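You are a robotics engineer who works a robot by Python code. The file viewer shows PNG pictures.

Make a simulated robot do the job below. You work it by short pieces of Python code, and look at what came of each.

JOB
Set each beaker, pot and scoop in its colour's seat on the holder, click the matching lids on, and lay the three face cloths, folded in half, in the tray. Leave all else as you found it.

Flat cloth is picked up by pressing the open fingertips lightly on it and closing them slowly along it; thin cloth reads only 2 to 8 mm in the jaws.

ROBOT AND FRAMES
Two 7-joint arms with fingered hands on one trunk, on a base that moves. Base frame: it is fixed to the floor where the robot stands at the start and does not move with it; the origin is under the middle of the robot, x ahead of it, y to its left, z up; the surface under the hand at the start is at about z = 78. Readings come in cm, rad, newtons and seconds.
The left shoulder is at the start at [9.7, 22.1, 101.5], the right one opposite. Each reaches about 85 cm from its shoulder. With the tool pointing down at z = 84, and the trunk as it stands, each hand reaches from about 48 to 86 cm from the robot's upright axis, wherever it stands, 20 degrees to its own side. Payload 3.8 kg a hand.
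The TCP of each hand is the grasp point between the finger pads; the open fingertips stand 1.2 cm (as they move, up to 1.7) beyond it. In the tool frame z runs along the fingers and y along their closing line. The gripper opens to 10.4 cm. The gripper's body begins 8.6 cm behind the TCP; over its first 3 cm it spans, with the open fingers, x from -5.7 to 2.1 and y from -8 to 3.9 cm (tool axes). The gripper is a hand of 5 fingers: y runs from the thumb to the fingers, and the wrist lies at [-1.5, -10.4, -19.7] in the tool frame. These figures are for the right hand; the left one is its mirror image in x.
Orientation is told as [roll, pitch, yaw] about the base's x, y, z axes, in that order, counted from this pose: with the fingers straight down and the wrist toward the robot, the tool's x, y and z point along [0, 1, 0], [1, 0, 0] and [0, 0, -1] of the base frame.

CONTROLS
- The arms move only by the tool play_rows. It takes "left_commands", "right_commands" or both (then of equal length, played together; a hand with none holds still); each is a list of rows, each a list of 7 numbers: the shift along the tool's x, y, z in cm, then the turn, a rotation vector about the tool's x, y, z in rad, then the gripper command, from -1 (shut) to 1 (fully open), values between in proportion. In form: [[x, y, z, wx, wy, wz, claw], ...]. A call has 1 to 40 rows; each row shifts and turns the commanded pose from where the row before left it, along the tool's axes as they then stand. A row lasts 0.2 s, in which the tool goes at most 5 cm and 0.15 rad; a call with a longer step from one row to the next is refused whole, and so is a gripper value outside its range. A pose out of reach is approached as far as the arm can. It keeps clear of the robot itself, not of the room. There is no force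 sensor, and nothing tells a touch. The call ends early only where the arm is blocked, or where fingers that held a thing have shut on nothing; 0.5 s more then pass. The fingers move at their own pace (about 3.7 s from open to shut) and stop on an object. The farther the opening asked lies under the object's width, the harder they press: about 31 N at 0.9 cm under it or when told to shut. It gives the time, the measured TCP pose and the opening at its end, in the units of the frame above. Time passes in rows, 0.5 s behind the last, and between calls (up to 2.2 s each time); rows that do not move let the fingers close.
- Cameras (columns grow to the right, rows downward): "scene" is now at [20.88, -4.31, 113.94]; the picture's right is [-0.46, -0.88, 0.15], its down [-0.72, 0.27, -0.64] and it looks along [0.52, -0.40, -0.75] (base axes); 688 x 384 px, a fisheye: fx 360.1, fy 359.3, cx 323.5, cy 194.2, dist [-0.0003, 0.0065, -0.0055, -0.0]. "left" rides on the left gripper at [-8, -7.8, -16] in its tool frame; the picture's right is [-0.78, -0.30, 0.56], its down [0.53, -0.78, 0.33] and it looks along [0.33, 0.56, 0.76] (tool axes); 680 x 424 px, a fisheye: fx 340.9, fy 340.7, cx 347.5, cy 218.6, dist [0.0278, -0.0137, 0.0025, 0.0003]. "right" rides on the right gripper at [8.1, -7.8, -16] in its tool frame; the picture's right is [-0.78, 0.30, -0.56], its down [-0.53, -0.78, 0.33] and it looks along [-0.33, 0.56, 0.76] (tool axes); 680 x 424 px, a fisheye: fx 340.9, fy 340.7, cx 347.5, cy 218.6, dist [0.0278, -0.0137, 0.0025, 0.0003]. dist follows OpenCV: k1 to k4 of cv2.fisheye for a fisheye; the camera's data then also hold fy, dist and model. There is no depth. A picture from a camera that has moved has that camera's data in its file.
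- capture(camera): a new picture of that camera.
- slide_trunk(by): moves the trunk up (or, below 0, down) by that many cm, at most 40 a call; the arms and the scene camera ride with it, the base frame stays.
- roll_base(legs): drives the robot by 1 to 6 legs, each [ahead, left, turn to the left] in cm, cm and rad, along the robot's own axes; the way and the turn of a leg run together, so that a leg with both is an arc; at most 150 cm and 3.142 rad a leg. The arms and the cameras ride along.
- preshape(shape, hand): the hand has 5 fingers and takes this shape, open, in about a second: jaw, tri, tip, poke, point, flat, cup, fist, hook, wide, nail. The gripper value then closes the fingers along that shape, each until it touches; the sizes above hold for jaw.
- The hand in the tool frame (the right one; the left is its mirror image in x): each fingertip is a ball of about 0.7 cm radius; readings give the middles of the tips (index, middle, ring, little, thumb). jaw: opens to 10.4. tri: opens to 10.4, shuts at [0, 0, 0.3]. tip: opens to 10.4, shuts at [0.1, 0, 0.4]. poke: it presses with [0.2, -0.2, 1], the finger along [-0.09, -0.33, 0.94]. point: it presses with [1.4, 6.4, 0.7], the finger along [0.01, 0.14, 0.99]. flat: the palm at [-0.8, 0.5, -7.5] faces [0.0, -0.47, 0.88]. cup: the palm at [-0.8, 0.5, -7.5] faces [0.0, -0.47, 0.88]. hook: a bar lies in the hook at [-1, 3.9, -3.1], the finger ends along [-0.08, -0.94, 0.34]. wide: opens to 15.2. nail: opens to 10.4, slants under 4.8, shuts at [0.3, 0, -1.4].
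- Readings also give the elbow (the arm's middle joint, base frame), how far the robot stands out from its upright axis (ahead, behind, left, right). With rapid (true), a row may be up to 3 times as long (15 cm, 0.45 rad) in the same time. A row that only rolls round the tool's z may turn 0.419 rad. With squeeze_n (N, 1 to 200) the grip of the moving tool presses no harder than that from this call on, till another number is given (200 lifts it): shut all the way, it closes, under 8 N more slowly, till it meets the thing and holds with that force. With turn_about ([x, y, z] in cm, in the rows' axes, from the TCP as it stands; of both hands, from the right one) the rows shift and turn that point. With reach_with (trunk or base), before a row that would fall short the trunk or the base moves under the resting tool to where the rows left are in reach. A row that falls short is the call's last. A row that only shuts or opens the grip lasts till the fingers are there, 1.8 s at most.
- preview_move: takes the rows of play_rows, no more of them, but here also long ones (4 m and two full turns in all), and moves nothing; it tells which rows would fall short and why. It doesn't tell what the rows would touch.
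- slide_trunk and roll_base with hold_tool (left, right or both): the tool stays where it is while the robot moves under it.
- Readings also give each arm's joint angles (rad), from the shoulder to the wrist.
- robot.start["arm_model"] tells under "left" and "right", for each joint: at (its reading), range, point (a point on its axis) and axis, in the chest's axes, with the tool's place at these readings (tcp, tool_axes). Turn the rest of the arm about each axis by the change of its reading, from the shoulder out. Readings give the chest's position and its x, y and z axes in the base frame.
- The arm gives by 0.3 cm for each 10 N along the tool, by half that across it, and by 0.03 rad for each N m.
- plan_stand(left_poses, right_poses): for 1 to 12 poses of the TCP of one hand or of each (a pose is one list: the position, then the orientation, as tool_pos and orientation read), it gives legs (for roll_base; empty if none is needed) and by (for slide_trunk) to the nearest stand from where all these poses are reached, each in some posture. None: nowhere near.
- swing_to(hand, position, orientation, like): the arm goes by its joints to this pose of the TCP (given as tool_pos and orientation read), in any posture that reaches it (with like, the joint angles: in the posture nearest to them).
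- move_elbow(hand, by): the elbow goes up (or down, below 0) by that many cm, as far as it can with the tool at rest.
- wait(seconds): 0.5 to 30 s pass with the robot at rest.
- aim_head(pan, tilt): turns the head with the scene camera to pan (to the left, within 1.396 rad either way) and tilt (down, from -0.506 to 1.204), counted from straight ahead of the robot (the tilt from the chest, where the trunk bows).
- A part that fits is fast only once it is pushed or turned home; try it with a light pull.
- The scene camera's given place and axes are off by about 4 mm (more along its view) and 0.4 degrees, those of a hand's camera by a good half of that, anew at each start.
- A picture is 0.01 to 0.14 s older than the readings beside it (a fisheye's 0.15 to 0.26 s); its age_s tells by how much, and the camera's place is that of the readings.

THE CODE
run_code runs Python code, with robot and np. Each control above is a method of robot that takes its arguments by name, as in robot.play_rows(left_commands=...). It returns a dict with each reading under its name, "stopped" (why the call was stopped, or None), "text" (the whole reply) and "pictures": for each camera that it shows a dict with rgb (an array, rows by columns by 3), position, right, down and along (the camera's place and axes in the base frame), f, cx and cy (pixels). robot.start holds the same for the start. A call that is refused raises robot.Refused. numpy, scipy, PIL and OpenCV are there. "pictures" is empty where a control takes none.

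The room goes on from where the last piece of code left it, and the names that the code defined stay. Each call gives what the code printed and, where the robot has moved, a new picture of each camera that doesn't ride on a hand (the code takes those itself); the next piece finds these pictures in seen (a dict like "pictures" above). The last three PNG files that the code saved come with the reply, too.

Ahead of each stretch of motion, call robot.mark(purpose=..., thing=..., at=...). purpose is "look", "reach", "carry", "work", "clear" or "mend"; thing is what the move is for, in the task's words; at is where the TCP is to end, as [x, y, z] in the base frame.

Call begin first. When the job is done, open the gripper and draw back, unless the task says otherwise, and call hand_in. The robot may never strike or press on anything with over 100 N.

Request:
begin()

```text
The code runs in /workdir/runs/start0.
time_s: 0.0
left_tool_pos: [48.58, -8.91, 104.1]
left_orientation: [-0.003, 0.007, 0.003]
left_finger_gap: 10.36
left_shape: jaw
left_fingertips: [[-0.61, 5.77, 0.37], [1.1, 5.87, 0.29], [2.8, 5.98, 0.05], [4.31, 5.7, -1.93], [0.08, -5.81, 0.22]]
left_joint angles: [2.402, 0.183, -1.424, 1.637, 1.461, -1.702, 1.445]
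left_elbow: [34.8, 24.5, 116.39]
right_tool_pos: [28.41, -42.36, 94.87]
right_orientation: [-0.003, 0.0, -0.002]
right_finger_gap: 10.36
right_shape: jaw
right_fingertips: [[0.64, 5.87, 0.34], [-1.12, 5.86, 0.37], [-2.82, 5.95, -0.01], [-4.28, 5.71, -1.86], [0.08, -5.82, 0.16]]
right_joint angles: [-0.213, 0.836, 1.546, 2.456, 1.611, -1.951, 0.161]
right_elbow: [0.99, -45.78, 86.41]
trunk travel left (down, up): [-11.1, 34.5]
robot x, y, heading: [-0.04, 0.08, 0.004]
stands out: [56.0, 32.0, 30.0, 52.0]
chest position: [5.86, -0.01, 102.73]
chest axes: [[0.9523, 0.0001, -0.3053], [0.0, 1.0, 0.0001], [0.3053, -0.0001, 0.9523]]
head pan, tilt: [-0.499, 0.593]
at 0 s; pictures: scene
```

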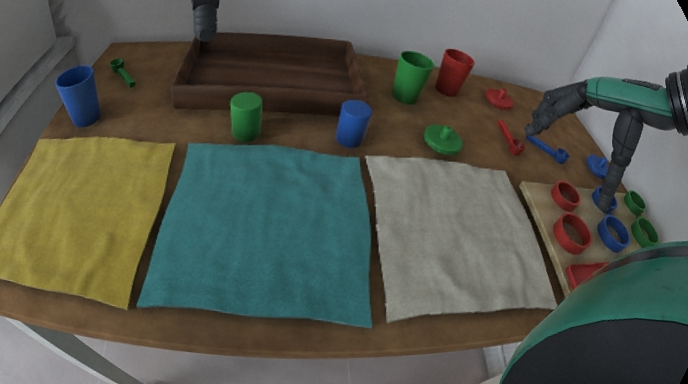

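```python
import numpy as np, cv2, json
from PIL import Image
print(robot.start.keys())
print({k:v for k,v in robot.start.items() if k not in ('pictures','text')})
p=robot.start['pictures']['scene']
print({k:v for k,v in p.items() if k!='rgb'})
Image.fromarray(p['rgb']).resize((688*2,384*2),Image.LANCZOS).save('s0.png')
for c in ['left','right']:
    r=robot.capture(camera=c)
    q=r['pictures'][c]
    print({k:v for k,v in q.items() if k!='rgb'})
    Image.fromarray(q['rgb']).resize((680*2,424*2),Image.LANCZOS).save(c+'0.png')
    globals()['pic_'+c+'0']=q
```

```text
dict_keys(['stopped', 'text', 'time_s', 'left_tool_pos', 'left_orientation', 'left_finger_gap', 'left_shape', 'left_fingertips', 'left_joint angles', 'left_elbow', 'right_tool_pos', 'right_orientation', 'right_finger_gap', 'right_shape', 'right_fingertips', 'right_joint angles', 'right_elbow', 'trunk travel left (down, up)', 'robot x, y, heading', 'stands out', 'chest position', 'chest axes', 'head pan, tilt', 'pictures', 'arm_model'])
{'stopped': None, 'time_s': 0.0, 'left_tool_pos': [48.58, -8.91, 104.1], 'left_orientation': [-0.003, 0.007, 0.003], 'left_finger_gap': 10.36, 'left_shape': 'jaw', 'left_fingertips': [[-0.61, 5.77, 0.37], [1.1, 5.87, 0.29], [2.8, 5.98, 0.05], [4.31, 5.7, -1.93], [0.08, -5.81, 0.22]], 'left_joint angles': [2.402, 0.183, -1.424, 1.637, 1.461, -1.702, 1.445], 'left_elbow': [34.8, 24.5, 116.39], 'right_tool_pos': [28.41, -42.36, 94.87], 'right_orientation': [-0.003, 0.0, -0.002], 'right_finger_gap': 10.36, 'right_shape': 'jaw', 'right_fingertips': [[0.64, 5.87, 0.34], [-1.12, 5.86, 0.37], [-2.82, 5.95, -0.01], [-4.28, 5.71, -1.86], [0.08, -5.82, 0.16]], 'right_joint angles': [-0.213, 0.836, 1.546, 2.456, 1.611, -1.951, 0.161], 'right_elbow': [0.99, -45.78, 86.41], 'trunk travel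 left (down, up)': [-11.1, 34.5], 'robot x, y, heading': [-0.04, 0.08, 0.004], 'stands out': [56.0, 32.0, 30.0, 52.0], 'chest position': [5.86, -0.01, 102.73], 'chest axes': [[0.9523, 0.0001, -0.3053], [0.0, 1.0, 0.0001], [0.3053, -0.0001, 0.9523]], 'head pan, tilt': [-0.499, 0.593], 'arm_model': {'left': {'at': [2.40122, 0.18256, -1.42471, 1.63799, 1.46102, -1.701, 1.44513], 'range': [[-1.15192, 2.96706], [-0.40143, 2.56563], [-2.56563, 2.56563], [0.03491, 2.51327], [-2.86234, 2.86234], [-2.00713, 2.00713], [-3.00197, 3.00197]], 'point': [[3.97, 15.22, 0.02], [3.97, 22.12, 0.02], [9.78, 23.71, 6.38], [23.37, 24.55, 21.9], [25.01, 14.58, 26.0], [24.32, -7.34, 30.05], [28.79, -7.35, 26.85]], 'axis': [[0.0, -1.0, 0.0001], [-0.7384, 0.0001, 0.6744], [-0.6632, -0.1816, -0.7261], [0.7483, -0.1432, -0.6477], [0.0309, 0.9829, -0.1817], [-0.5767, -0.1309, -0.8064], [-0.8135, 0.001, 0.5816]], 'slides': [False, False, False, False, False, False, False], 'tcp': [40.2, -8.89, 14.37], 'tool_axes': [[-0.0025, 1.0, -0.0052], [0.954, 0.0039, 0.2997], [0.2997, -0.0043, -0.954]]}, 'right': {'at': [-0.2138, 0.83601, 1.54723, 2.4562, 1.61059, -1.95198, 0.16005], 'range': [[-1.15192, 2.96706], [-0.40143, 2.56563], [-2.56563, 2.56563], [0.03491, 2.51327], [-2.86234, 2.86234], [-2.00713, 2.00713], [-3.00197, 3.00197]], 'point': [[3.97, -15.2, 0.02], [3.97, -22.1, 0.02], [2.72, -28.6, -5.72], [0.35, -45.75, -16.98], [2.85, -47.1, -6.45], [7.85, -43.75, 15.02], [12.34, -43.77, 11.85]], 'axis': [[0.0, -1.0, 0.0001], [-0.9773, 0.0001, 0.2119], [-0.1421, -0.742, -0.6552], [-0.9733, -0.0158, 0.229], [0.2241, 0.1502, 0.9629], [0.0882, -0.9871, 0.1334], [0.8175, -0.0048, -0.5759]], 'slides': [False, False, False, False, False, False, False], 'tcp': [23.84, -42.35, -0.56], 'tool_axes': [[0.0036, 1.0, -0.0032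], [0.9519, -0.0024, 0.3063], [0.3063, -0.0042, -0.9519]]}}}
{'position': array([ 20.88,  -4.31, 113.94]), 'right': array([-0.4557, -0.8781,  0.146 ]), 'down': array([-0.7204,  0.2674, -0.6399]), 'along': array([ 0.5229, -0.3967, -0.7545]), 'f': 360.1, 'cx': 323.5, 'cy': 194.2, 'fy': 359.3, 'dist': array([-0.0003,  0.0065, -0.0055, -0.    ]), 'model': 'fisheye', 'age_s': 0.184}
{'position': array([ 40.9, -17. , 120.1]), 'right': array([-0.2955, -0.7799, -0.5517]), 'down': array([-0.7818,  0.5293, -0.3297]), 'along': array([ 0.5492,  0.3338, -0.7661]), 'f': 340.9, 'cx': 347.5, 'cy': 218.6, 'fy': 340.7, 'dist': array([ 0.0278, -0.0137,  0.0025,  0.0003]), 'model': 'fisheye', 'age_s': 0.2}
{'position': array([ 20.62, -34.24, 110.75]), 'right': array([ 0.295 , -0.7741,  0.5601]), 'down': array([-0.7772, -0.5354, -0.3306]), 'along': array([ 0.5557, -0.3378, -0.7597]), 'f': 340.9, 'cx': 347.5, 'cy': 218.6, 'fy': 340.7, 'dist': array([ 0.0278, -0.0137,  0.0025,  0.0003]), 'model': 'fisheye', 'age_s': 0.2}
at 0 s; pictures: s0.png, left0.png, right0.png
```

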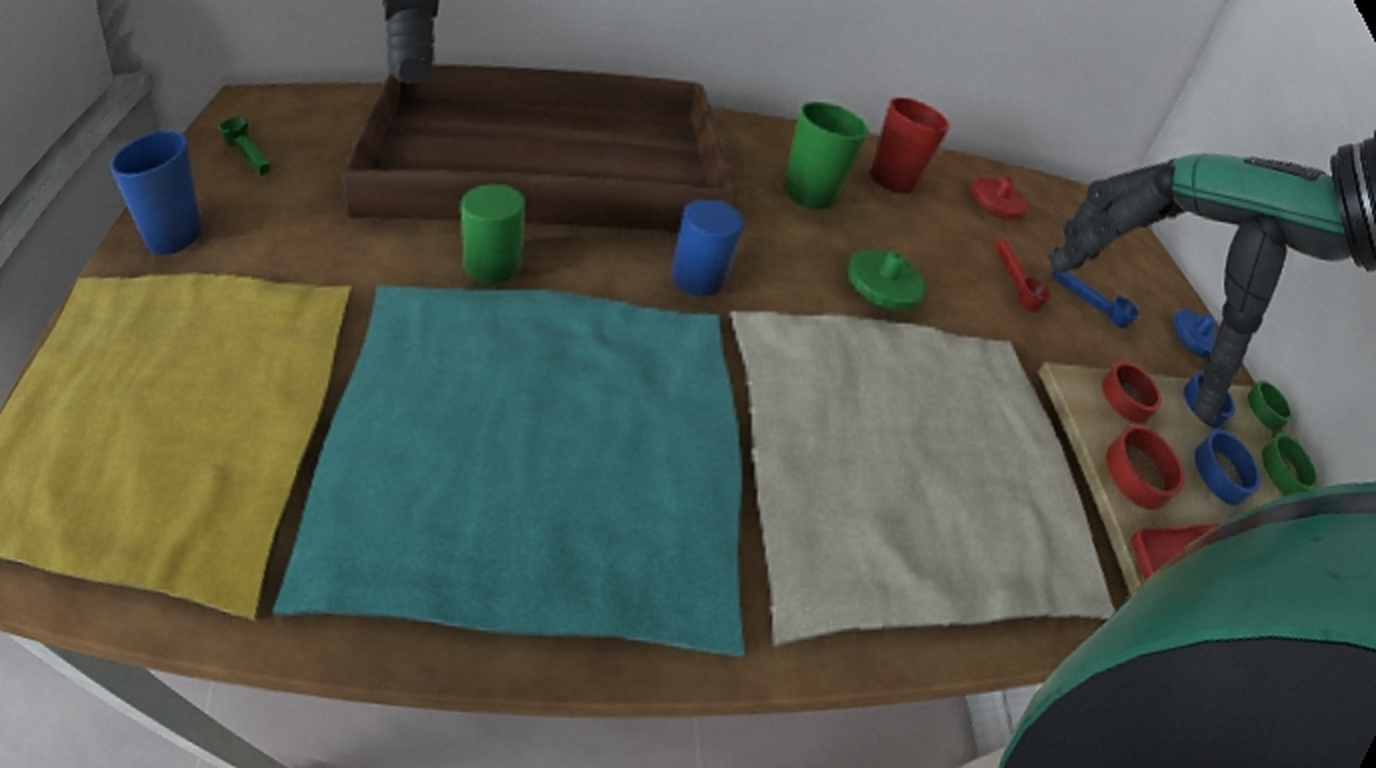

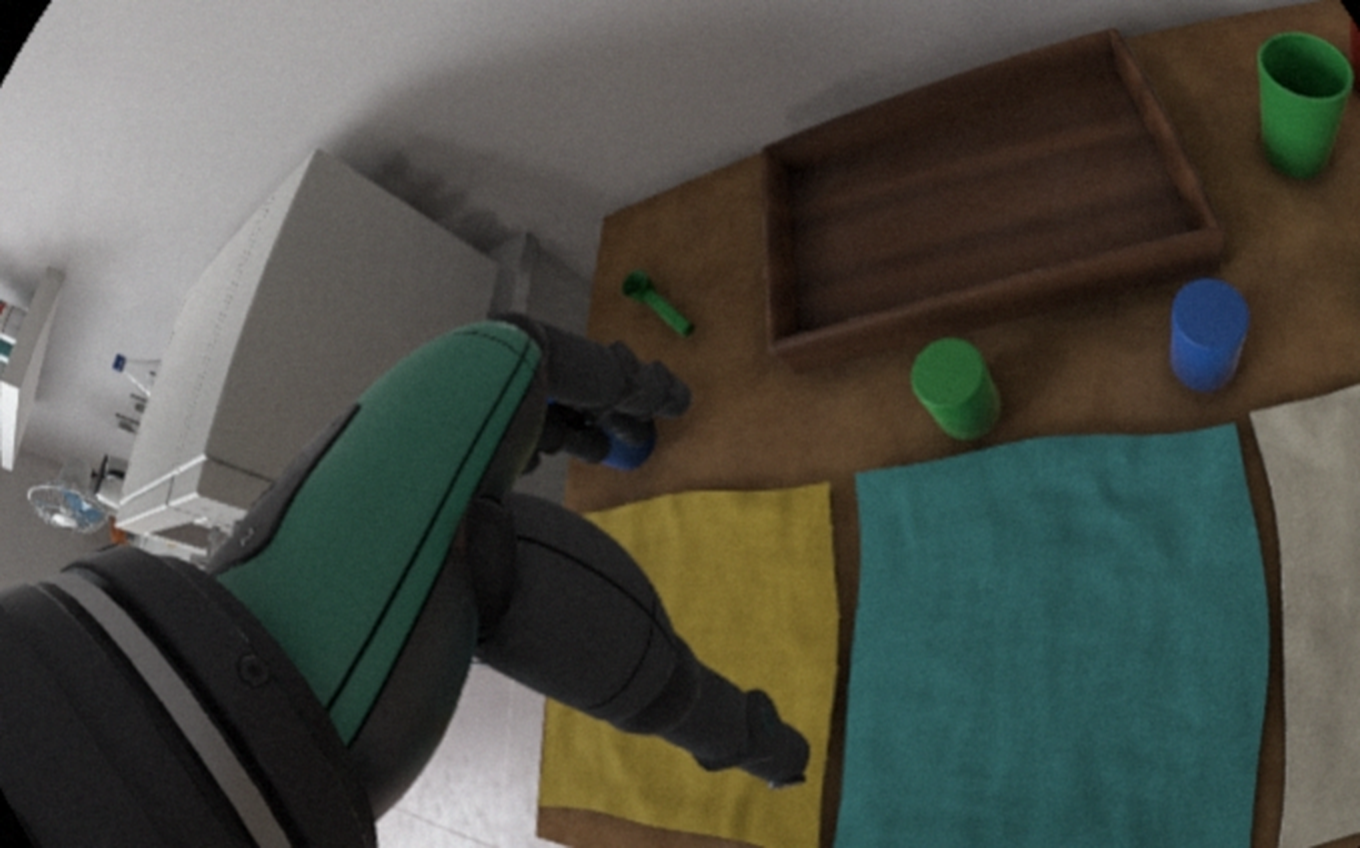

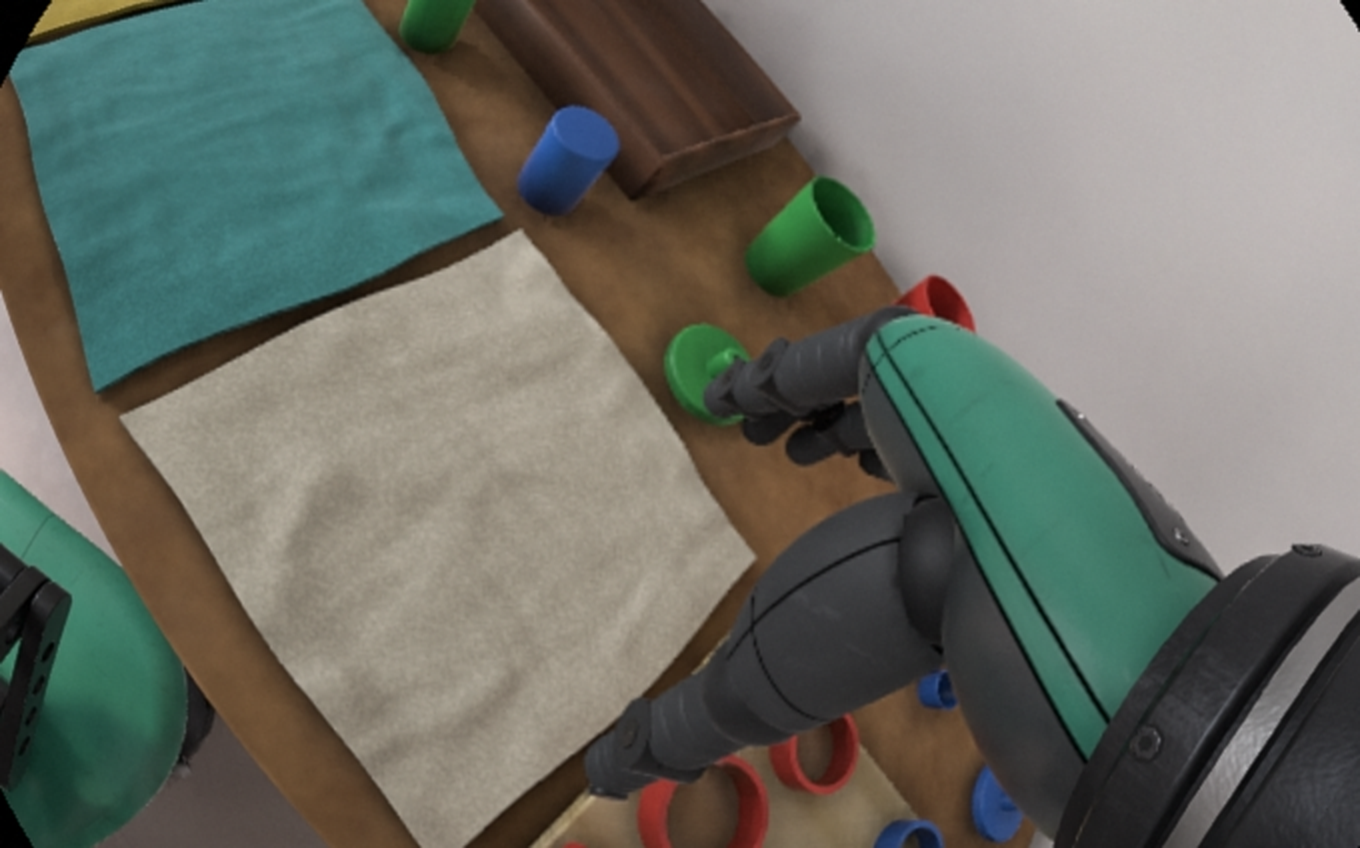

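```python
from scipy.spatial.transform import Rotation as Rot
def KD(p):
    return np.array([[p['f'],0,p['cx']],[0,p.get('fy',p['f']),p['cy']],[0,0,1.]]), np.array(p['dist'],float)
def Rc(p): 
    R=np.array([p['right'],p['down'],p['along']],float).T
    U,_,Vt=np.linalg.svd(R); return U@Vt
def rays(p,uv):
    uv=np.atleast_2d(np.array(uv,float))
    x=(uv[:,0]-p['cx'])/p['f']; y=(uv[:,1]-p['cy'])/p.get('fy',p['f'])
    td=np.hypot(x,y); k=p['dist']; t=td.copy()
    for _ in range(20):
        f=t*(1+k[0]*t**2+k[1]*t**4+k[2]*t**6+k[3]*t**8)-td
        d=1+3*k[0]*t**2+5*k[1]*t**4+7*k[2]*t**6+9*k[3]*t**8
        t-=f/d
    s=np.sin(t)/np.maximum(td,1e-9)
    return np.stack([x*s,y*s,np.cos(t)],1)@Rc(p).T
def onz(p,uv,z):
    d=rays(p,uv); o=np.array(p['position'],float)
    P=o+d*((z-o[2])/d[:,2])[:,None]
    return P[0] if np.ndim(uv)==1 else P
def proj(p,P):
    P1=np.atleast_2d(np.array(P,float))
    c=(P1-np.array(p['position']))@Rc(p)
    r=np.hypot(c[:,0],c[:,1]); t=np.arctan2(r,c[:,2]); k=p['dist']
    td=t*(1+k[0]*t**2+k[1]*t**4+k[2]*t**6+k[3]*t**8)
    s=td/np.maximum(r,1e-9)
    uv=np.stack([p['cx']+p['f']*c[:,0]*s,p['cy']+p.get('fy',p['f'])*c[:,1]*s],1)
    return uv[0] if np.ndim(P)==1 else uv
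def tri(obs):
    A=np.zeros((3,3));b=np.zeros(3)
    for p,uv in obs:
        d=rays(p,uv)[0];o=np.array(p['position']);M=np.eye(3)-np.outer(d,d);A+=M;b+=M@o
    X=np.linalg.solve(A,b)
    return X,[np.round(proj(p,X)-np.array(uv),1) for p,uv in obs]
def ortho(p,xr,yr,z,s=10):
    # picture: up = +x, left = +y
    xs=np.arange(xr[1],xr[0],-1/s); ys=np.arange(yr[1],yr[0],-1/s)
    X,Y=np.meshgrid(xs,ys,indexing='ij')
    uv=proj(p,np.stack([X.ravel(),Y.ravel(),np.full(X.size,z)],1)).astype(np.float32)
    im=cv2.remap(p['rgb'],uv[:,0].reshape(X.shape),uv[:,1].reshape(X.shape),cv2.INTER_CUBIC)
    return im
def grid(im,xr,yr,s,step=10):
    im=im.copy()
    for x in np.arange(np.ceil(xr[0]/step)*step,xr[1],step):
        v=int((xr[1]-x)*s); cv2.line(im,(0,v),(im.shape[1],v),(255,255,255),1); cv2.putText(im,f'{x:g}',(2,v-2),0,0.45,(255,255,0),1)
    for y in np.arange(np.ceil(yr[0]/step)*step,yr[1],step):
        u=int((yr[1]-y)*s); cv2.line(im,(u,0),(u,im.shape[0]),(255,255,255),1); cv2.putText(im,f'{y:g}',(u+2,12),0,0.45,(255,255,0),1)
    return im
def save(im,n): Image.fromarray(im).save(n)
def crop(p,box,k,n=None):
    im=np.array(Image.fromarray(p['rgb']).crop(box).resize(((box[2]-box[0])*k,(box[3]-box[1])*k),Image.BICUBIC))
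    if n: save(im,n)
    return im
S0=robot.start['pictures']['scene'];L0=pic_left0;R0=pic_right0
def h(u,v): return ((u-0.5)/2,(v-0.5)/2)
print(tri([(S0,h(719,316)),(L0,h(1235,424)),(R0,h(504,216))]))
print(tri([(S0,h(731,311)),(L0,h(1251,412)),(R0,h(521,229))]))
print(tri([(S0,h(376,288)),(L0,h(856,474))]))
print(tri([(S0,h(743,655)),(R0,h(97,392))]))
print(tri([(S0,h(1010,341)),(R0,h(757,558))]))
print('blue top',tri([(S0,h(712,218)),(L0,h(1210,312)),(R0,h(585,135))]))
print('green top',tri([(S0,h(493,203)),(L0,h(948,372))]))
print('green cup',tri([(S0,h(834,120)),(L0,h(1304,66)),(R0,h(843,212))]))
xr=(-10,90);yr=(-90,50)
save(grid(ortho(S0,xr,yr,78,9),xr,yr,9),'o.png')
```

```text
(array([ 49.68037707, -31.21972979,  78.67451527]), [array([ 0.9, -0.2]), array([-1.2,  0.6]), array([0.3, 0.2])])
(array([ 49.78824549, -32.52884012,  78.56866403]), [array([1.7, 0.4]), array([-1.9,  0.3]), array([ 0.4, -0.3])])
(array([60.88457338, -8.7836023 , 78.39022621]), [array([1.5, 0.5]), array([-1.8,  0. ])])
(array([ 27.30409948, -19.52046543,  77.86121542]), [array([0.4, 0.7]), array([ 0.5, -0.8])])
(array([ 39.36666229, -55.56810266,  78.25487855]), [array([-0.1, -0.2]), array([-0.2,  0.2])])
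blue top (array([ 54.46192973, -32.29320927,  83.86230555]), [array([1.2, 0.4]), array([-1.8,  1.1]), array([ 1.1, -0.3])])
green top (array([ 60.56011466, -17.70696088,  84.02332999]), [array([1.1, 0.3]), array([-1.4,  0. ])])
green cup (array([ 62.3698413 , -49.58717092,  86.48580343]), [array([ 0.2, -0.7]), array([-0.3,  0.5]), array([-0.2,  0.5])])
at 0 s; pictures: o.png
```

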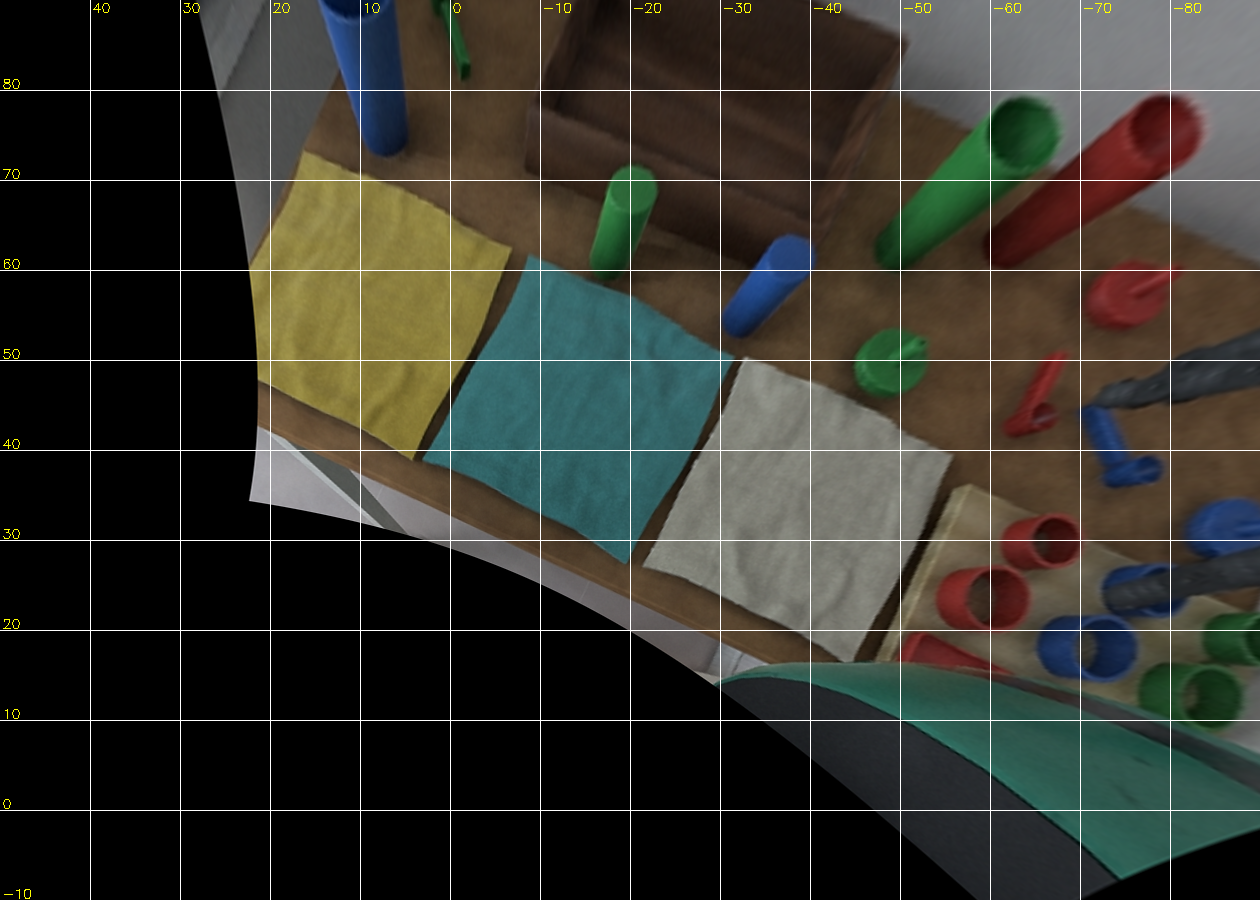

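```python
robot.mark(purpose="look",thing="holder and red pot",at=[28.4,-42.4,94.9])
r=robot.aim_head(pan=-1.2,tilt=0.5)
print(r['text'])
S1=robot.capture(camera='scene')['pictures']['scene']
crop(S1,(0,0,688,384),2,'s1.png');
```

```text
time_s: 1.5
left_tool_pos: [48.58, -8.91, 104.1]
left_orientation: [-0.004, 0.005, 0.004]
left_finger_gap: 10.36
left_shape: jaw
left_fingertips: [[-0.61, 5.77, 0.37], [1.1, 5.87, 0.29], [2.8, 5.98, 0.05], [4.31, 5.7, -1.93], [0.08, -5.81, 0.22]]
left_joint angles: [2.402, 0.183, -1.424, 1.637, 1.461, -1.702, 1.445]
left_elbow: [34.8, 24.5, 116.39]
right_tool_pos: [28.41, -42.36, 94.87]
right_orientation: [-0.003, 0.0, -0.002]
right_finger_gap: 10.36
right_shape: jaw
right_fingertips: [[0.64, 5.87, 0.34], [-1.12, 5.86, 0.37], [-2.82, 5.95, -0.01], [-4.28, 5.71, -1.86], [0.08, -5.82, 0.16]]
right_joint angles: [-0.213, 0.836, 1.546, 2.456, 1.611, -1.951, 0.161]
right_elbow: [0.99, -45.78, 86.41]
trunk travel left (down, up): [-11.1, 34.5]
robot x, y, heading: [-0.04, 0.08, 0.004]
stands out: [56.0, 32.0, 30.0, 52.0]
chest position: [5.86, -0.01, 102.73]
chest axes: [[0.9523, 0.0001, -0.3053], [0.0, 1.0, 0.0001], [0.3053, -0.0001, 0.9523]]
head pan, tilt: [-1.201, 0.501]
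at 1 s; pictures: scene, s1.png
```

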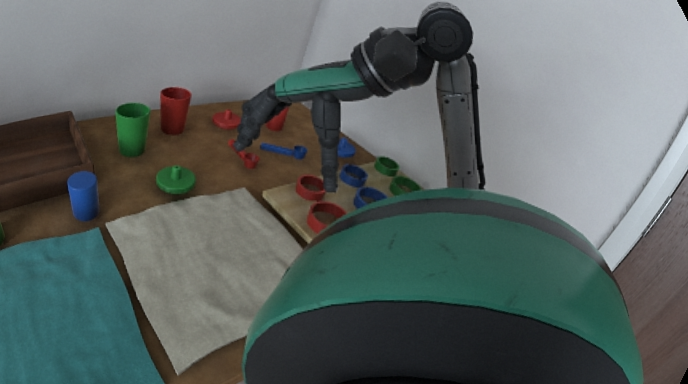

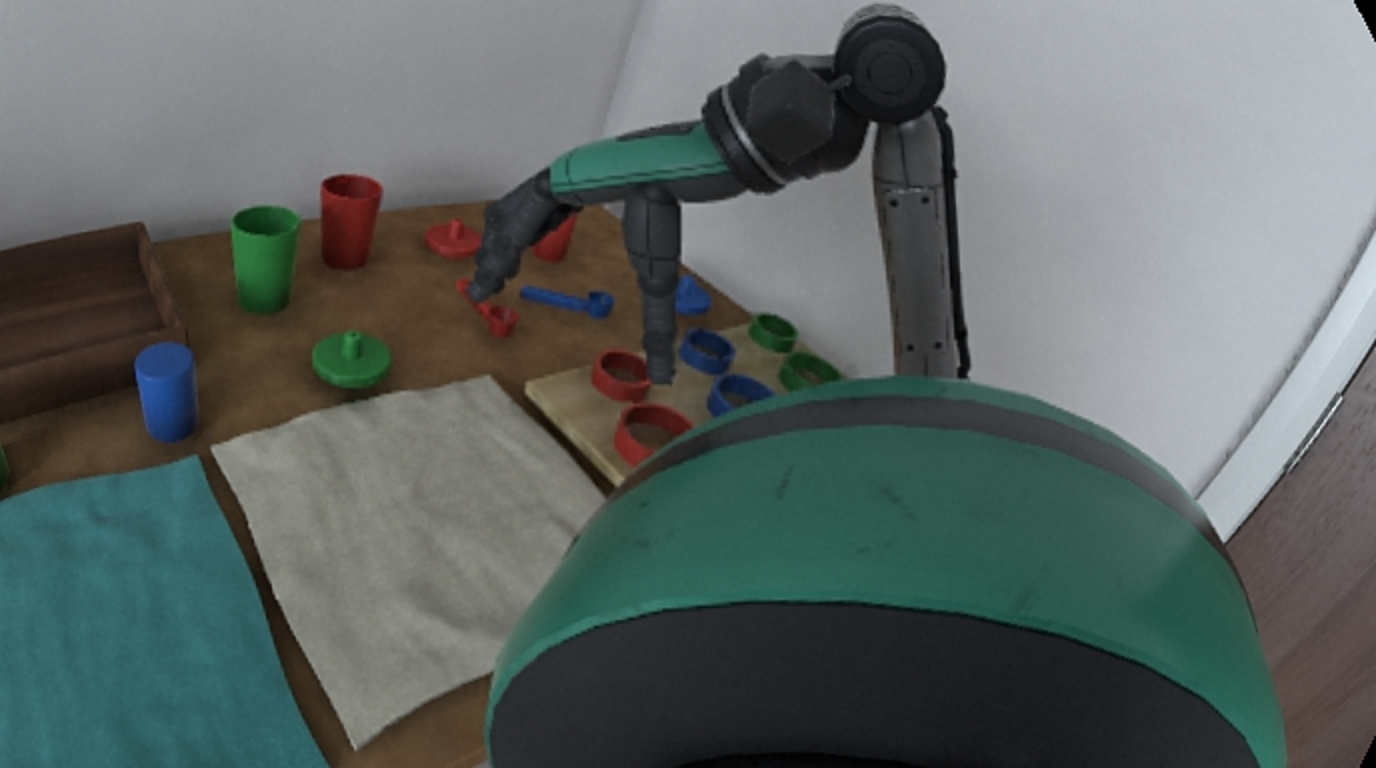

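```python
front=onz(S0,[h(0,617),h(200,672),h(400,703),h(700,715),h(1030,683)],78)
print(front)
a=np.polyfit(front[:,1],front[:,0],1);print(a,np.arctan(a[0]))
back=np.vstack([onz(S0,[h(225,87),h(380,85),h(750,113),h(960,150),h(1080,183)],78),onz(S1,[h(160,243),h(400,208),h(600,203)],78),onz(L0,[h(606,217),h(1320,3)],78)])
print(back)
b=np.polyfit(back[:,1],back[:,0],1);print(b,np.arctan(b[0]))
TH=-np.arctan(a[0])
def toT(P):
    P=np.array(P,float);c,s=np.cos(TH),np.sin(TH)
    Q=P.copy();Q[...,0]=c*P[...,0]+s*P[...,1];Q[...,1]=-s*P[...,0]+c*P[...,1];return Q
def toB(P):
    P=np.array(P,float);c,s=np.cos(TH),np.sin(TH)
    Q=P.copy();Q[...,0]=c*P[...,0]-s*P[...,1];Q[...,1]=s*P[...,0]+c*P[...,1];return Q
np.set_printoptions(precision=2,suppress=True,linewidth=150)
print(toT(front));print(toT(back))
print('right edge',toT(onz(S1,[h(605,205),h(685,268),h(750,315)],78)))
print('wall foot right',toT(onz(S1,[h(1230,540),h(1300,455),h(1376,345)],0)))
def orthoT(p,xr,yr,z,s=10):
    xs=np.arange(xr[1],xr[0],-1/s); ys=np.arange(yr[1],yr[0],-1/s)
    X,Y=np.meshgrid(xs,ys,indexing='ij')
    uv=proj(p,toB(np.stack([X.ravel(),Y.ravel(),np.full(X.size,z)],1))).astype(np.float32)
    return cv2.remap(p['rgb'],uv[:,0].reshape(X.shape),uv[:,1].reshape(X.shape),cv2.INTER_CUBIC)
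xr=(20,95);yr=(-90,55)
save(np.vstack([grid(orthoT(p,xr,yr,78,9),xr,yr,9) for p in (S0,S1)]),'o.png')
```

```text
[[ 43.63187537  21.40343905  78.        ]
 [ 36.83716613   8.01643053  78.        ]
 [ 31.95436768  -2.03897492  78.        ]
 [ 25.4797748  -15.71449564  78.        ]
 [ 16.7583527  -34.56421217  78.        ]]
[ 0.47907674 33.12626925] 0.4467693272517196
[[ 103.19964639    2.03496799   78.        ]
 [  94.85500707  -15.4028952    78.        ]
 [  77.77286752  -52.88312479   78.        ]
 [  66.631392    -78.20419218   78.        ]
 [  57.52788247  -95.86516001   78.        ]
 [  80.11489121  -49.06324476   78.        ]
 [  67.59736842  -77.03308854   78.        ]
 [  51.30491465 -103.5749171    78.        ]
 [ 102.79954891    2.02672162   78.        ]
 [  72.02994635  -66.30790757   78.        ]]
[  0.46984732 102.48601271] 0.4392358243044326
[[ 30.1   38.15  78.  ]
 [ 29.76  23.15  78.  ]
 [ 29.7   11.97  78.  ]
 [ 29.77  -3.16  78.  ]
 [ 30.05 -23.93  78.  ]]
[[ 92.19  46.42  78.  ]
 [ 92.2   27.09  78.  ]
 [ 92.99 -14.09  78.  ]
 [ 93.88 -41.74  78.  ]
 [ 93.3  -61.6   78.  ]
 [ 93.45  -9.63  78.  ]
 [ 94.24 -40.27  78.  ]
 [ 91.02 -71.24  78.  ]
 [ 91.83  46.24  78.  ]
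 [ 93.61 -28.68  78.  ]]
right edge [[ 90.28 -71.63  78.  ]
 [ 71.42 -70.33  78.  ]
 [ 59.69 -70.62  78.  ]]
wall foot right [[  -69.57  -340.5      0.  ]
 [ -142.32  -617.24    -0.  ]
 [-2331.8  -8963.1      0.  ]]
at 1 s; pictures: o.png
```

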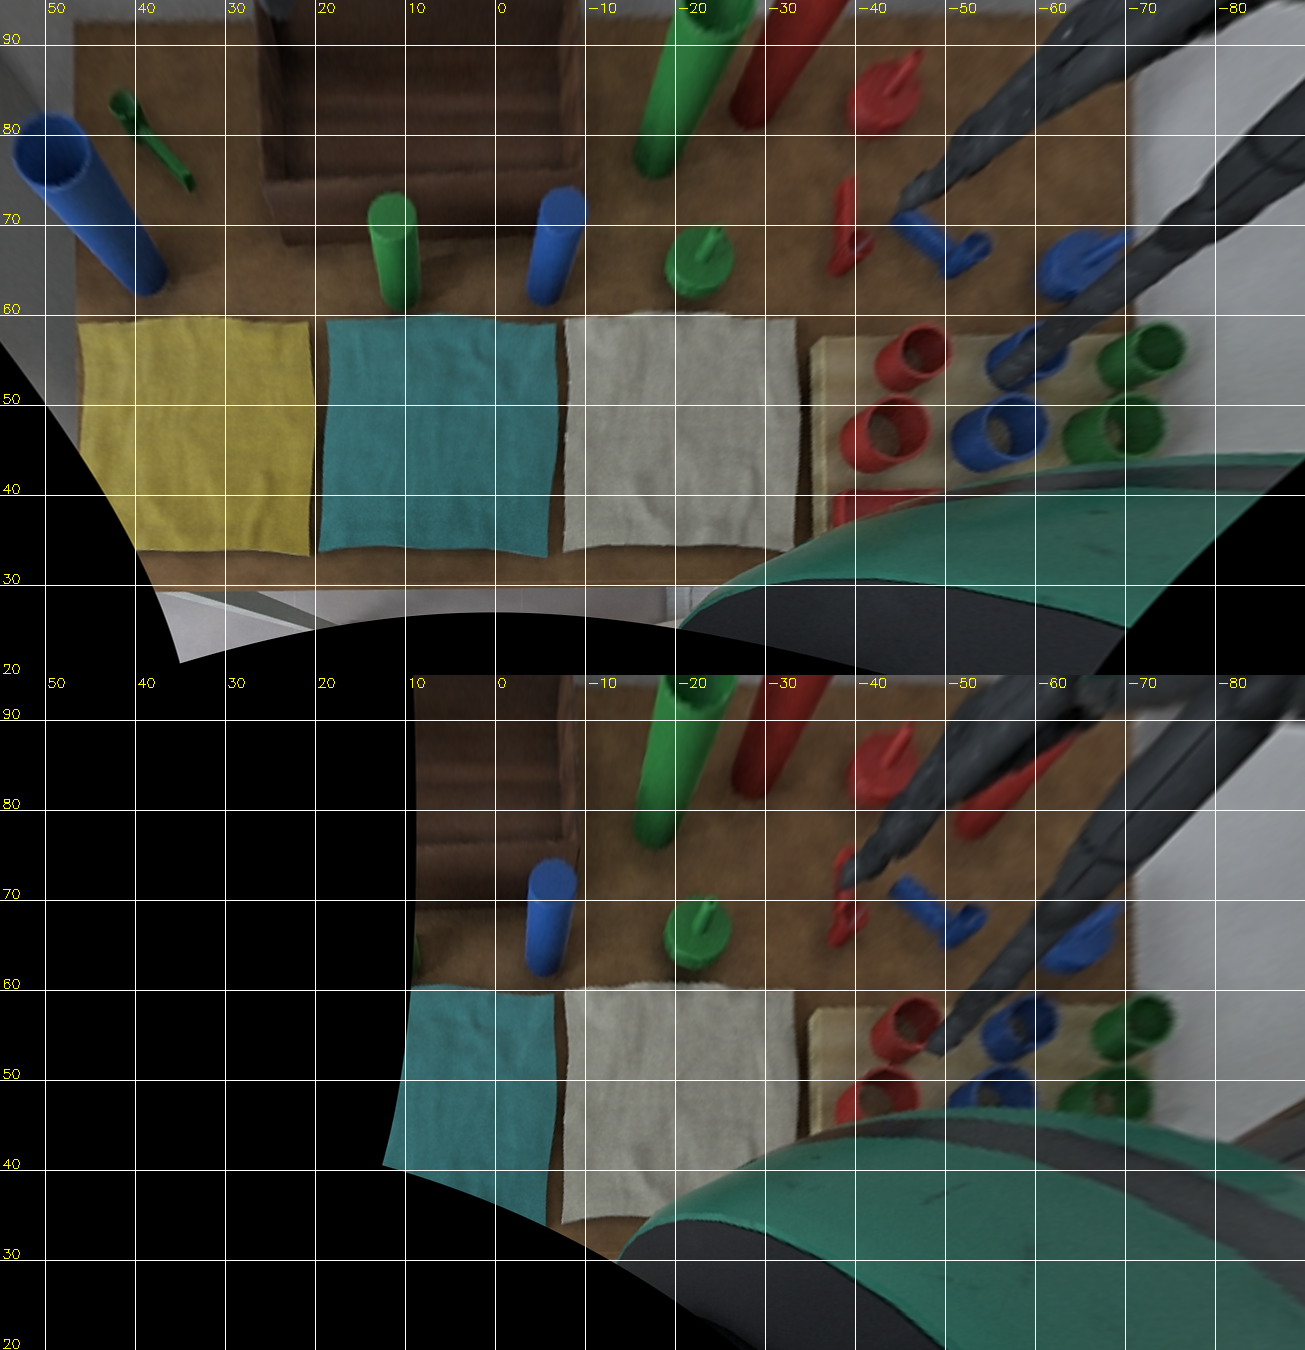

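```python
def rayT(p,uv): return toT(np.array(p['position'])),toT(rays(p,uv)[0])
for p,uv in [(S1,h(605,130)),(S1,h(643,5)),(S0,h(1152,148)),(S0,h(1225,2))]:
    o,d=rayT(p,uv); print(o, [o+d*(U-o[0])/d[0] for U in (95,100)])
for uv in [h(1230,540),h(1300,455),h(1200,500)]:
    o,d=rayT(S1,uv); print(d,[o+d*(V-o[1])/d[1] for V in (-80,-100)])
a=crop(S0,(380,30,660,300),4,'a.png')
crop(R0,(230,30,520,230),4,'b.png')
crop(L0,(290,0,680,250),3,'c.png');
```

```text
[ 18.88  -0.49 116.13] [array([ 95.  , -71.89,  88.21]), array([100.  , -76.58,  86.38])]
[ 18.88  -0.49 116.13] [array([ 95.  , -71.99, 107.7 ]), array([100.  , -76.68, 107.15])]
[ 20.69   5.13 113.94] [array([ 95.  , -72.19,  85.91]), array([100.  , -77.39,  84.02])]
[ 20.69   5.13 113.94] [array([ 95.  , -71.58, 110.01]), array([100.  , -76.74, 109.75])]
[-0.24 -0.92 -0.31] [array([ -1.8 , -80.  ,  88.97]), array([  -7.  , -100.  ,   82.14])]
[-0.25 -0.95 -0.18] [array([ -1.9 , -80.  , 101.16]), array([  -7.12, -100.  ,   97.39])]
[-0.18 -0.94 -0.31] [array([  3.99, -80.  ,  90.16]), array([   0.24, -100.  ,   83.63])]
at 1 s; pictures: a.png, b.png, c.png
```

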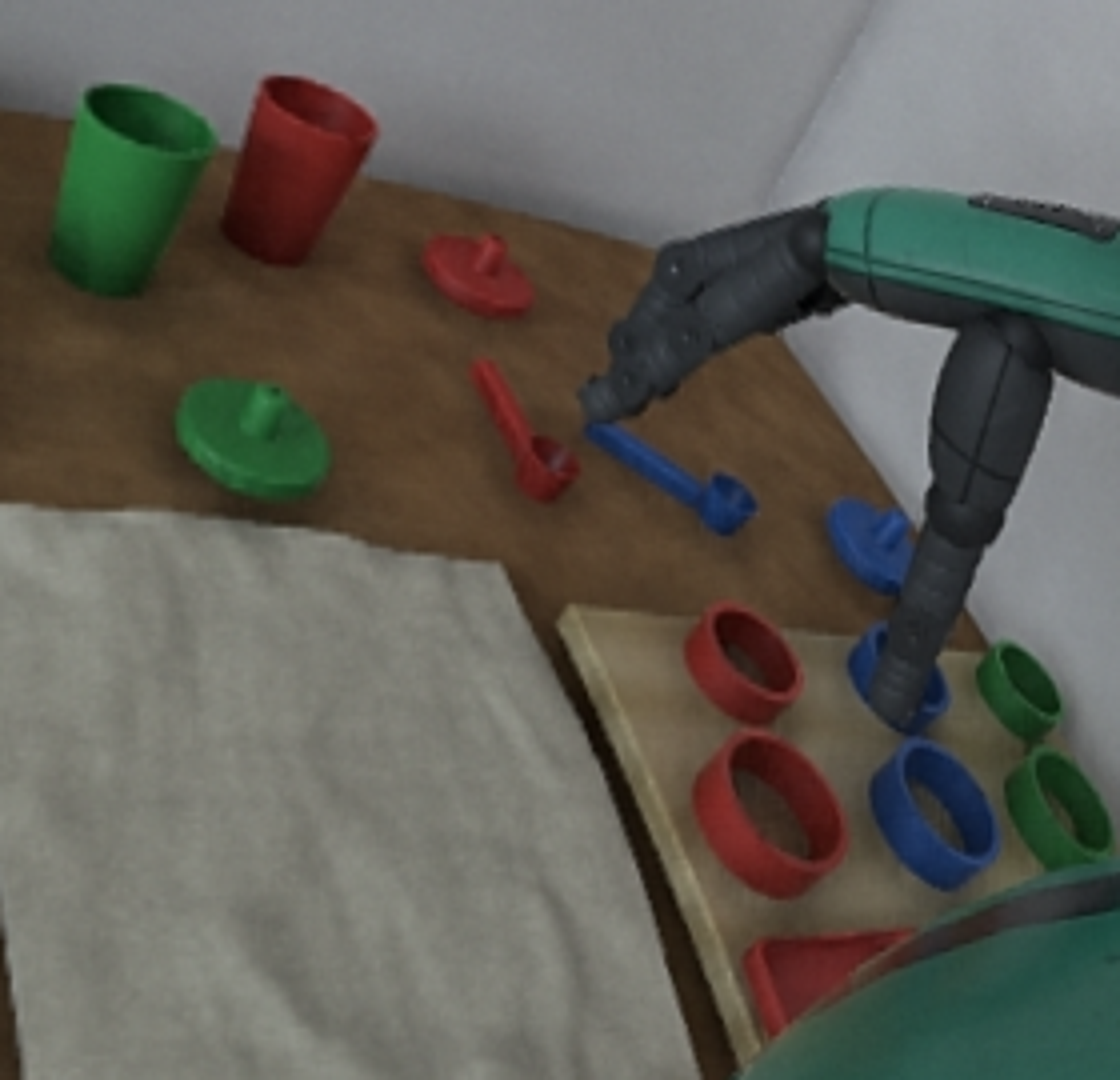

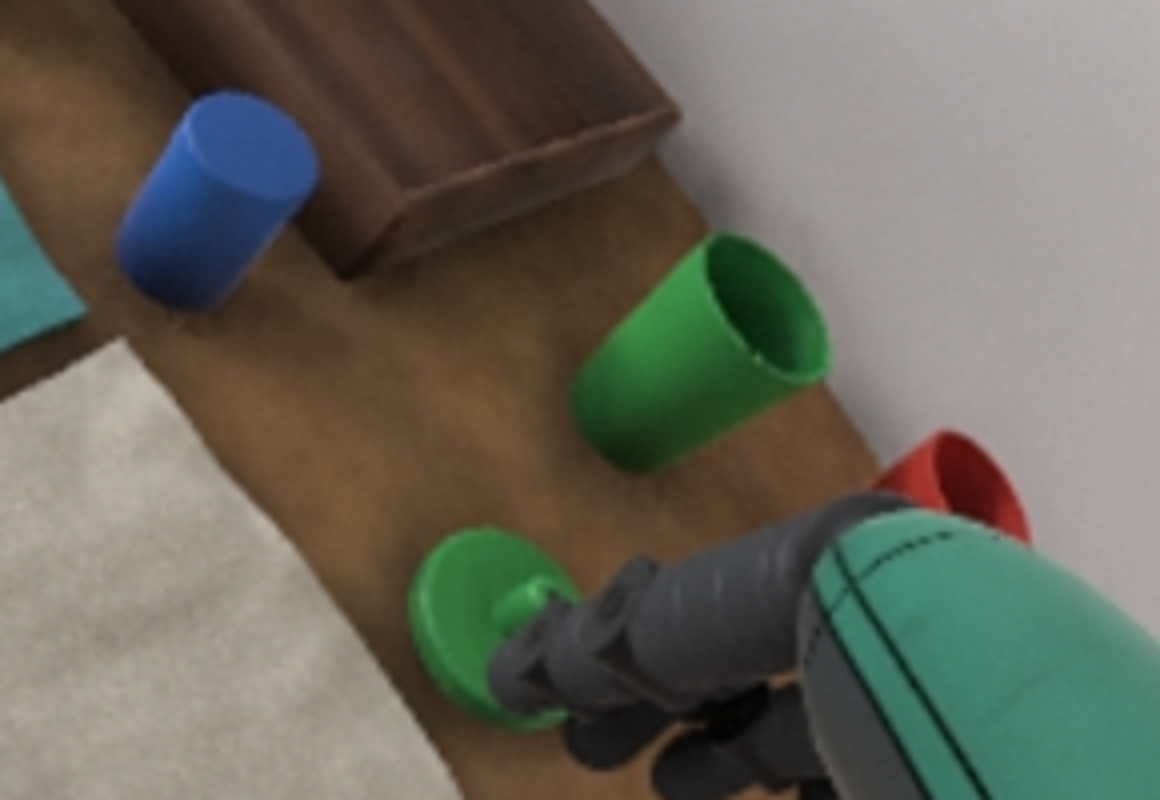

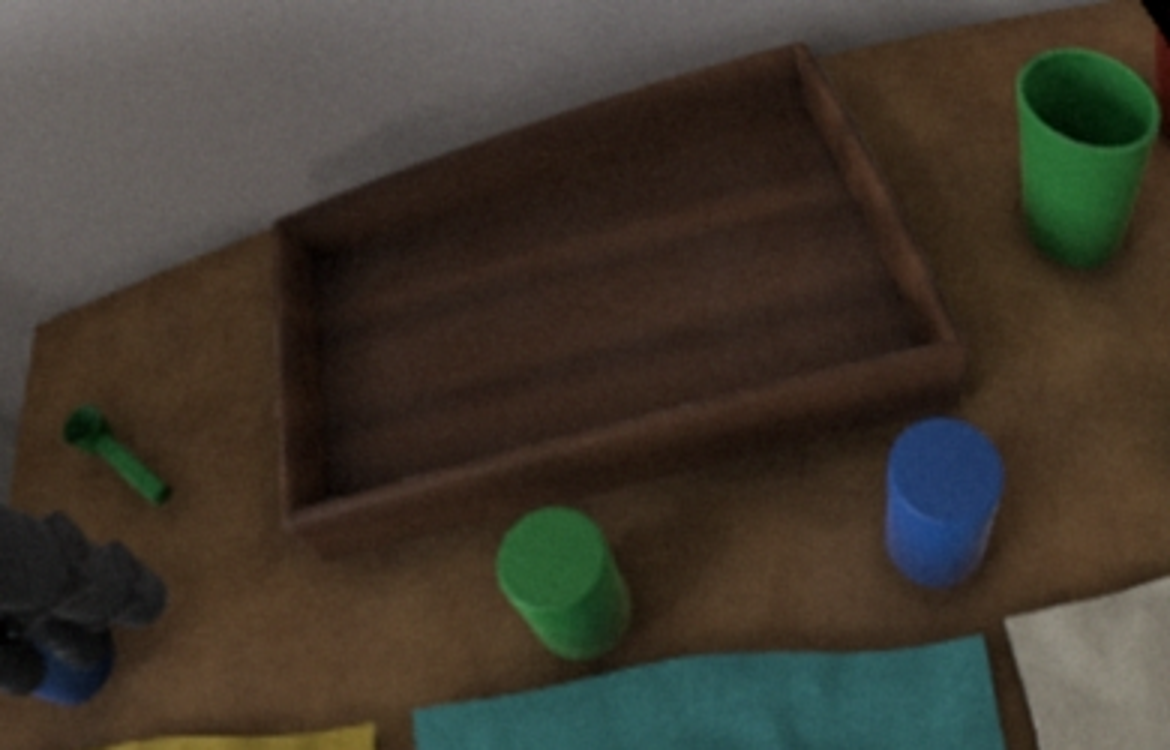

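```python
for uv in [h(318,152),h(497,262),h(530,233)]:
    o,d=rayT(L0,uv); print([o+d*(U-o[0])/d[0] for U in (90,95)])
o,d=rayT(L0,h(318,152)); Pc=o+d*(94-o[0])/d[0]; print(Pc)
for uv in [h(205,455),h(115,528),h(497,262)]:
    o,d=rayT(L0,uv); print(o+d*(Pc[1]-o[1])/d[1])
R_DOWN=np.array([[0,1,0],[1,0,0],[0,0,-1.]]).T
def Rof(o): return Rot.from_euler('xyz',o).as_matrix()@R_DOWN
def oof(R): return Rot.from_matrix(R@R_DOWN.T).as_euler('xyz')
r=robot.preview_move(right_commands=[[-10,10,5,0,0,0,1]]);print(r['text'])
def PT(u,v,z,yaw=0): return list(toB([u,v,z]))+[0,0,yaw+TH]
r=robot.plan_stand(right_poses=[PT(52,-64,86,-0.3),PT(36,-42,82,-0.3),PT(63,-5,83),PT(83,-28,85)]);print(r['text'])
r=robot.plan_stand(right_poses=[PT(52,-64,86,-0.3),PT(36,-42,82,-0.3),PT(79,-53,83,-0.3),PT(83,-28,85)]);print(r['text'])
import time
```

```text
[array([ 90.  ,  62.74, 105.69]), array([ 95.  ,  69.34, 104.12])]
[array([90.  , 61.66, 80.12]), array([95.  , 68.14, 75.76])]
[array([90.  , 53.85, 82.01]), array([95.  , 59.48, 77.85])]
[ 94.    68.02 104.43]
[ 57.88  68.02 104.44]
[ 48.98  68.02 111.17]
[94.91 68.02 75.84]
every row is in reach
right fingertips at the last pose, as now bent (base frame): [[44.2, -51.8, 89.7], [44.3, -53.5, 89.6], [44.3, -55.2, 90.0], [44.1, -56.7, 91.9], [32.5, -52.4, 89.8]]
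legs: [[7.5, 0.0, 0.0]]
by: 0.0
legs: [[15.0, -7.5, 0.0]]
by: 0.0
at 1 s; pictures: scene
```

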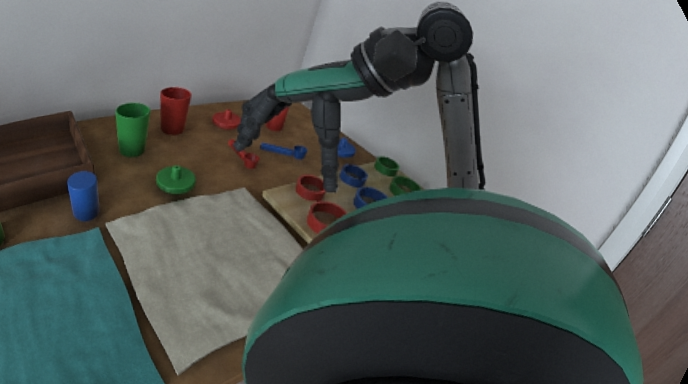

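```python
AM=robot.start['arm_model']
def fk_chest(hand,q):
    m=AM[hand];R=np.eye(3);t=np.zeros(3);pts=[];axs=[]
    for i in range(7):
        a=np.array(m['axis'][i]);a=a/np.linalg.norm(a);p=np.array(m['point'][i])
        pts.append(R@p+t);axs.append(R@a)
        Ri=Rot.from_rotvec(a*(q[i]-m['at'][i])).as_matrix()
        t=R@(p-Ri@p)+t;R=R@Ri
    return R@np.array(m['tcp'])+t,R@np.array(m['tool_axes']).T,np.array(pts),np.array(axs)
def chest_of(r): return np.array(r['chest position']),np.array(r['chest axes']).T
def fk(hand,q,ch):
    p,R,pts,axs=fk_chest(hand,q);c,C=ch
    return c+C@p,C@R,pts@C.T+c,axs@C.T
st=robot.start
for hd in ('left','right'):
    p,R,pts,axs=fk(hd,st[hd+'_joint angles'],chest_of(st));print(p,oof(R));print(pts)
def ik(hand,P,R,q0,ch,it=60,wq=0.0):
    rg=np.array(AM[hand]['range']);q=np.array(q0,float)
    for k in range(it):
        p,Rr,pts,axs=fk(hand,q,ch)
        e=np.r_[(P-p)/30,Rot.from_matrix(R@Rr.T).as_rotvec()]
        if np.linalg.norm(e)<1e-4:break
        J=np.vstack([np.cross(axs,p-pts).T/30,axs.T])
        W=np.ones(7)
        for _ in range(3):
            Jw=J*W
            dq=W*(Jw.T@np.linalg.solve(Jw@Jw.T+1e-4*np.eye(6),e))
            bad=((q+dq>rg[:,1]-0.02)|(q+dq<rg[:,0]+0.02))&(W>0.5)
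            if not bad.any():break
            W[bad]=0.02
        dq*=min(1,0.3/np.abs(dq).max())
        q=np.clip(q+dq,rg[:,0]+0.02,rg[:,1]-0.02)
    return q,np.linalg.norm(e),pts
ch0=chest_of(st)
def stand_chest(u,v,hT,ch=ch0):
    Rz=Rot.from_euler('z',hT+TH).as_matrix()
    return toB([u,v,0])+Rz@ch[0],Rz@ch[1]
def walk(hand,poses,q0,ch,p0=None):
    q=np.array(q0);p,R,_,_=fk(hand,q,ch)
    for nm,(u,v,z,yaw) in poses:
        P=toB([u,v,z]);R1=Rof([0,0,yaw+TH]);rv=Rot.from_matrix(R1@R.T).as_rotvec()
        for s in np.linspace(0,1,12)[1:]:
            q,e,pts=ik(hand,p+(P-p)*s,Rot.from_rotvec(rv*s).as_matrix()@R,q,ch,20)
        p,R=P,R1
        print(f'{nm:14s} e={e:.3f}',q,'elbow',toT(pts[3]),'wrist',toT(pts[5]))
walk('right',[('bluepot',(63,-5.5,83,0.2)),('bluepotseat',(52.5,-53,85,-0.3)),('greenpotseat',(52.5,-64,85,-0.3)),('redpot',(79,-53,83,-0.3)),('redbeaker',(83.5,-28.5,85,0)),('greenlid',(44,-64,91,-0.4)),('redscoop',(36,-42,81,-0.5))],st['right_joint angles'],stand_chest(2,-15,-0.2))
```

```text
[ 48.55  -8.87 104.21] [-0.    0.01  0.01]
[[  9.65  15.21 101.54]
 [  9.65  22.11 101.54]
 [ 17.12  23.7  105.83]
 [ 34.79  24.55 116.47]
 [ 37.61  14.59 119.89]
 [ 38.2   -7.32 123.99]
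 [ 41.49  -7.33 119.58]]
[ 28.42 -42.33  94.91] [-0. -0. -0.]
[[  9.65 -15.21 101.54]
 [  9.65 -22.11 101.53]
 [  6.71 -28.61  96.45]
 [  1.02 -45.76  86.44]
 [  6.62 -47.11  95.7 ]
 [ 17.94 -43.77 114.62]
 [ 21.25 -43.78 110.24]]
bluepot        e=0.990 [-1.13  2.55  1.49  1.72  1.01 -1.19  1.3 ] elbow [ 29.42 -57.35 104.62] wrist [ 51.63 -33.05 104.17]
bluepotseat    e=0.000 [-1.09  1.89  1.48  2.05  1.13 -1.22  0.98] elbow [ 13.26 -67.22 103.29] wrist [ 42.08 -51.35 104.73]
greenpotseat   e=0.000 [-1.1   1.76  1.48  1.84  1.25 -1.09  0.64] elbow [  9.67 -67.8  102.65] wrist [ 42.08 -62.35 104.73]
redpot         e=0.411 [-1.13  2.55  1.36  0.83  1.4  -0.9   0.6 ] elbow [ 29.43 -57.4  104.23] wrist [ 62.27 -59.78 103.72]
redbeaker      e=0.973 [-1.13  2.55  1.46  1.05  1.24 -0.95  0.77] elbow [ 29.42 -57.36 104.53] wrist [ 61.91 -52.09 105.52]
greenlid       e=0.000 [-0.99  1.52  1.59  2.09  1.3  -1.32  0.69] elbow [  2.67 -67.6  102.  ] wrist [ 33.79 -61.32 110.73]
redscoop       e=0.333 [-0.15  2.13  0.48  2.49  1.11 -1.24  1.87] elbow [ 11.77 -64.18 115.11] wrist [ 32.42 -41.72 102.73]
at 1 s; pictures: none, as the robot has not moved
```

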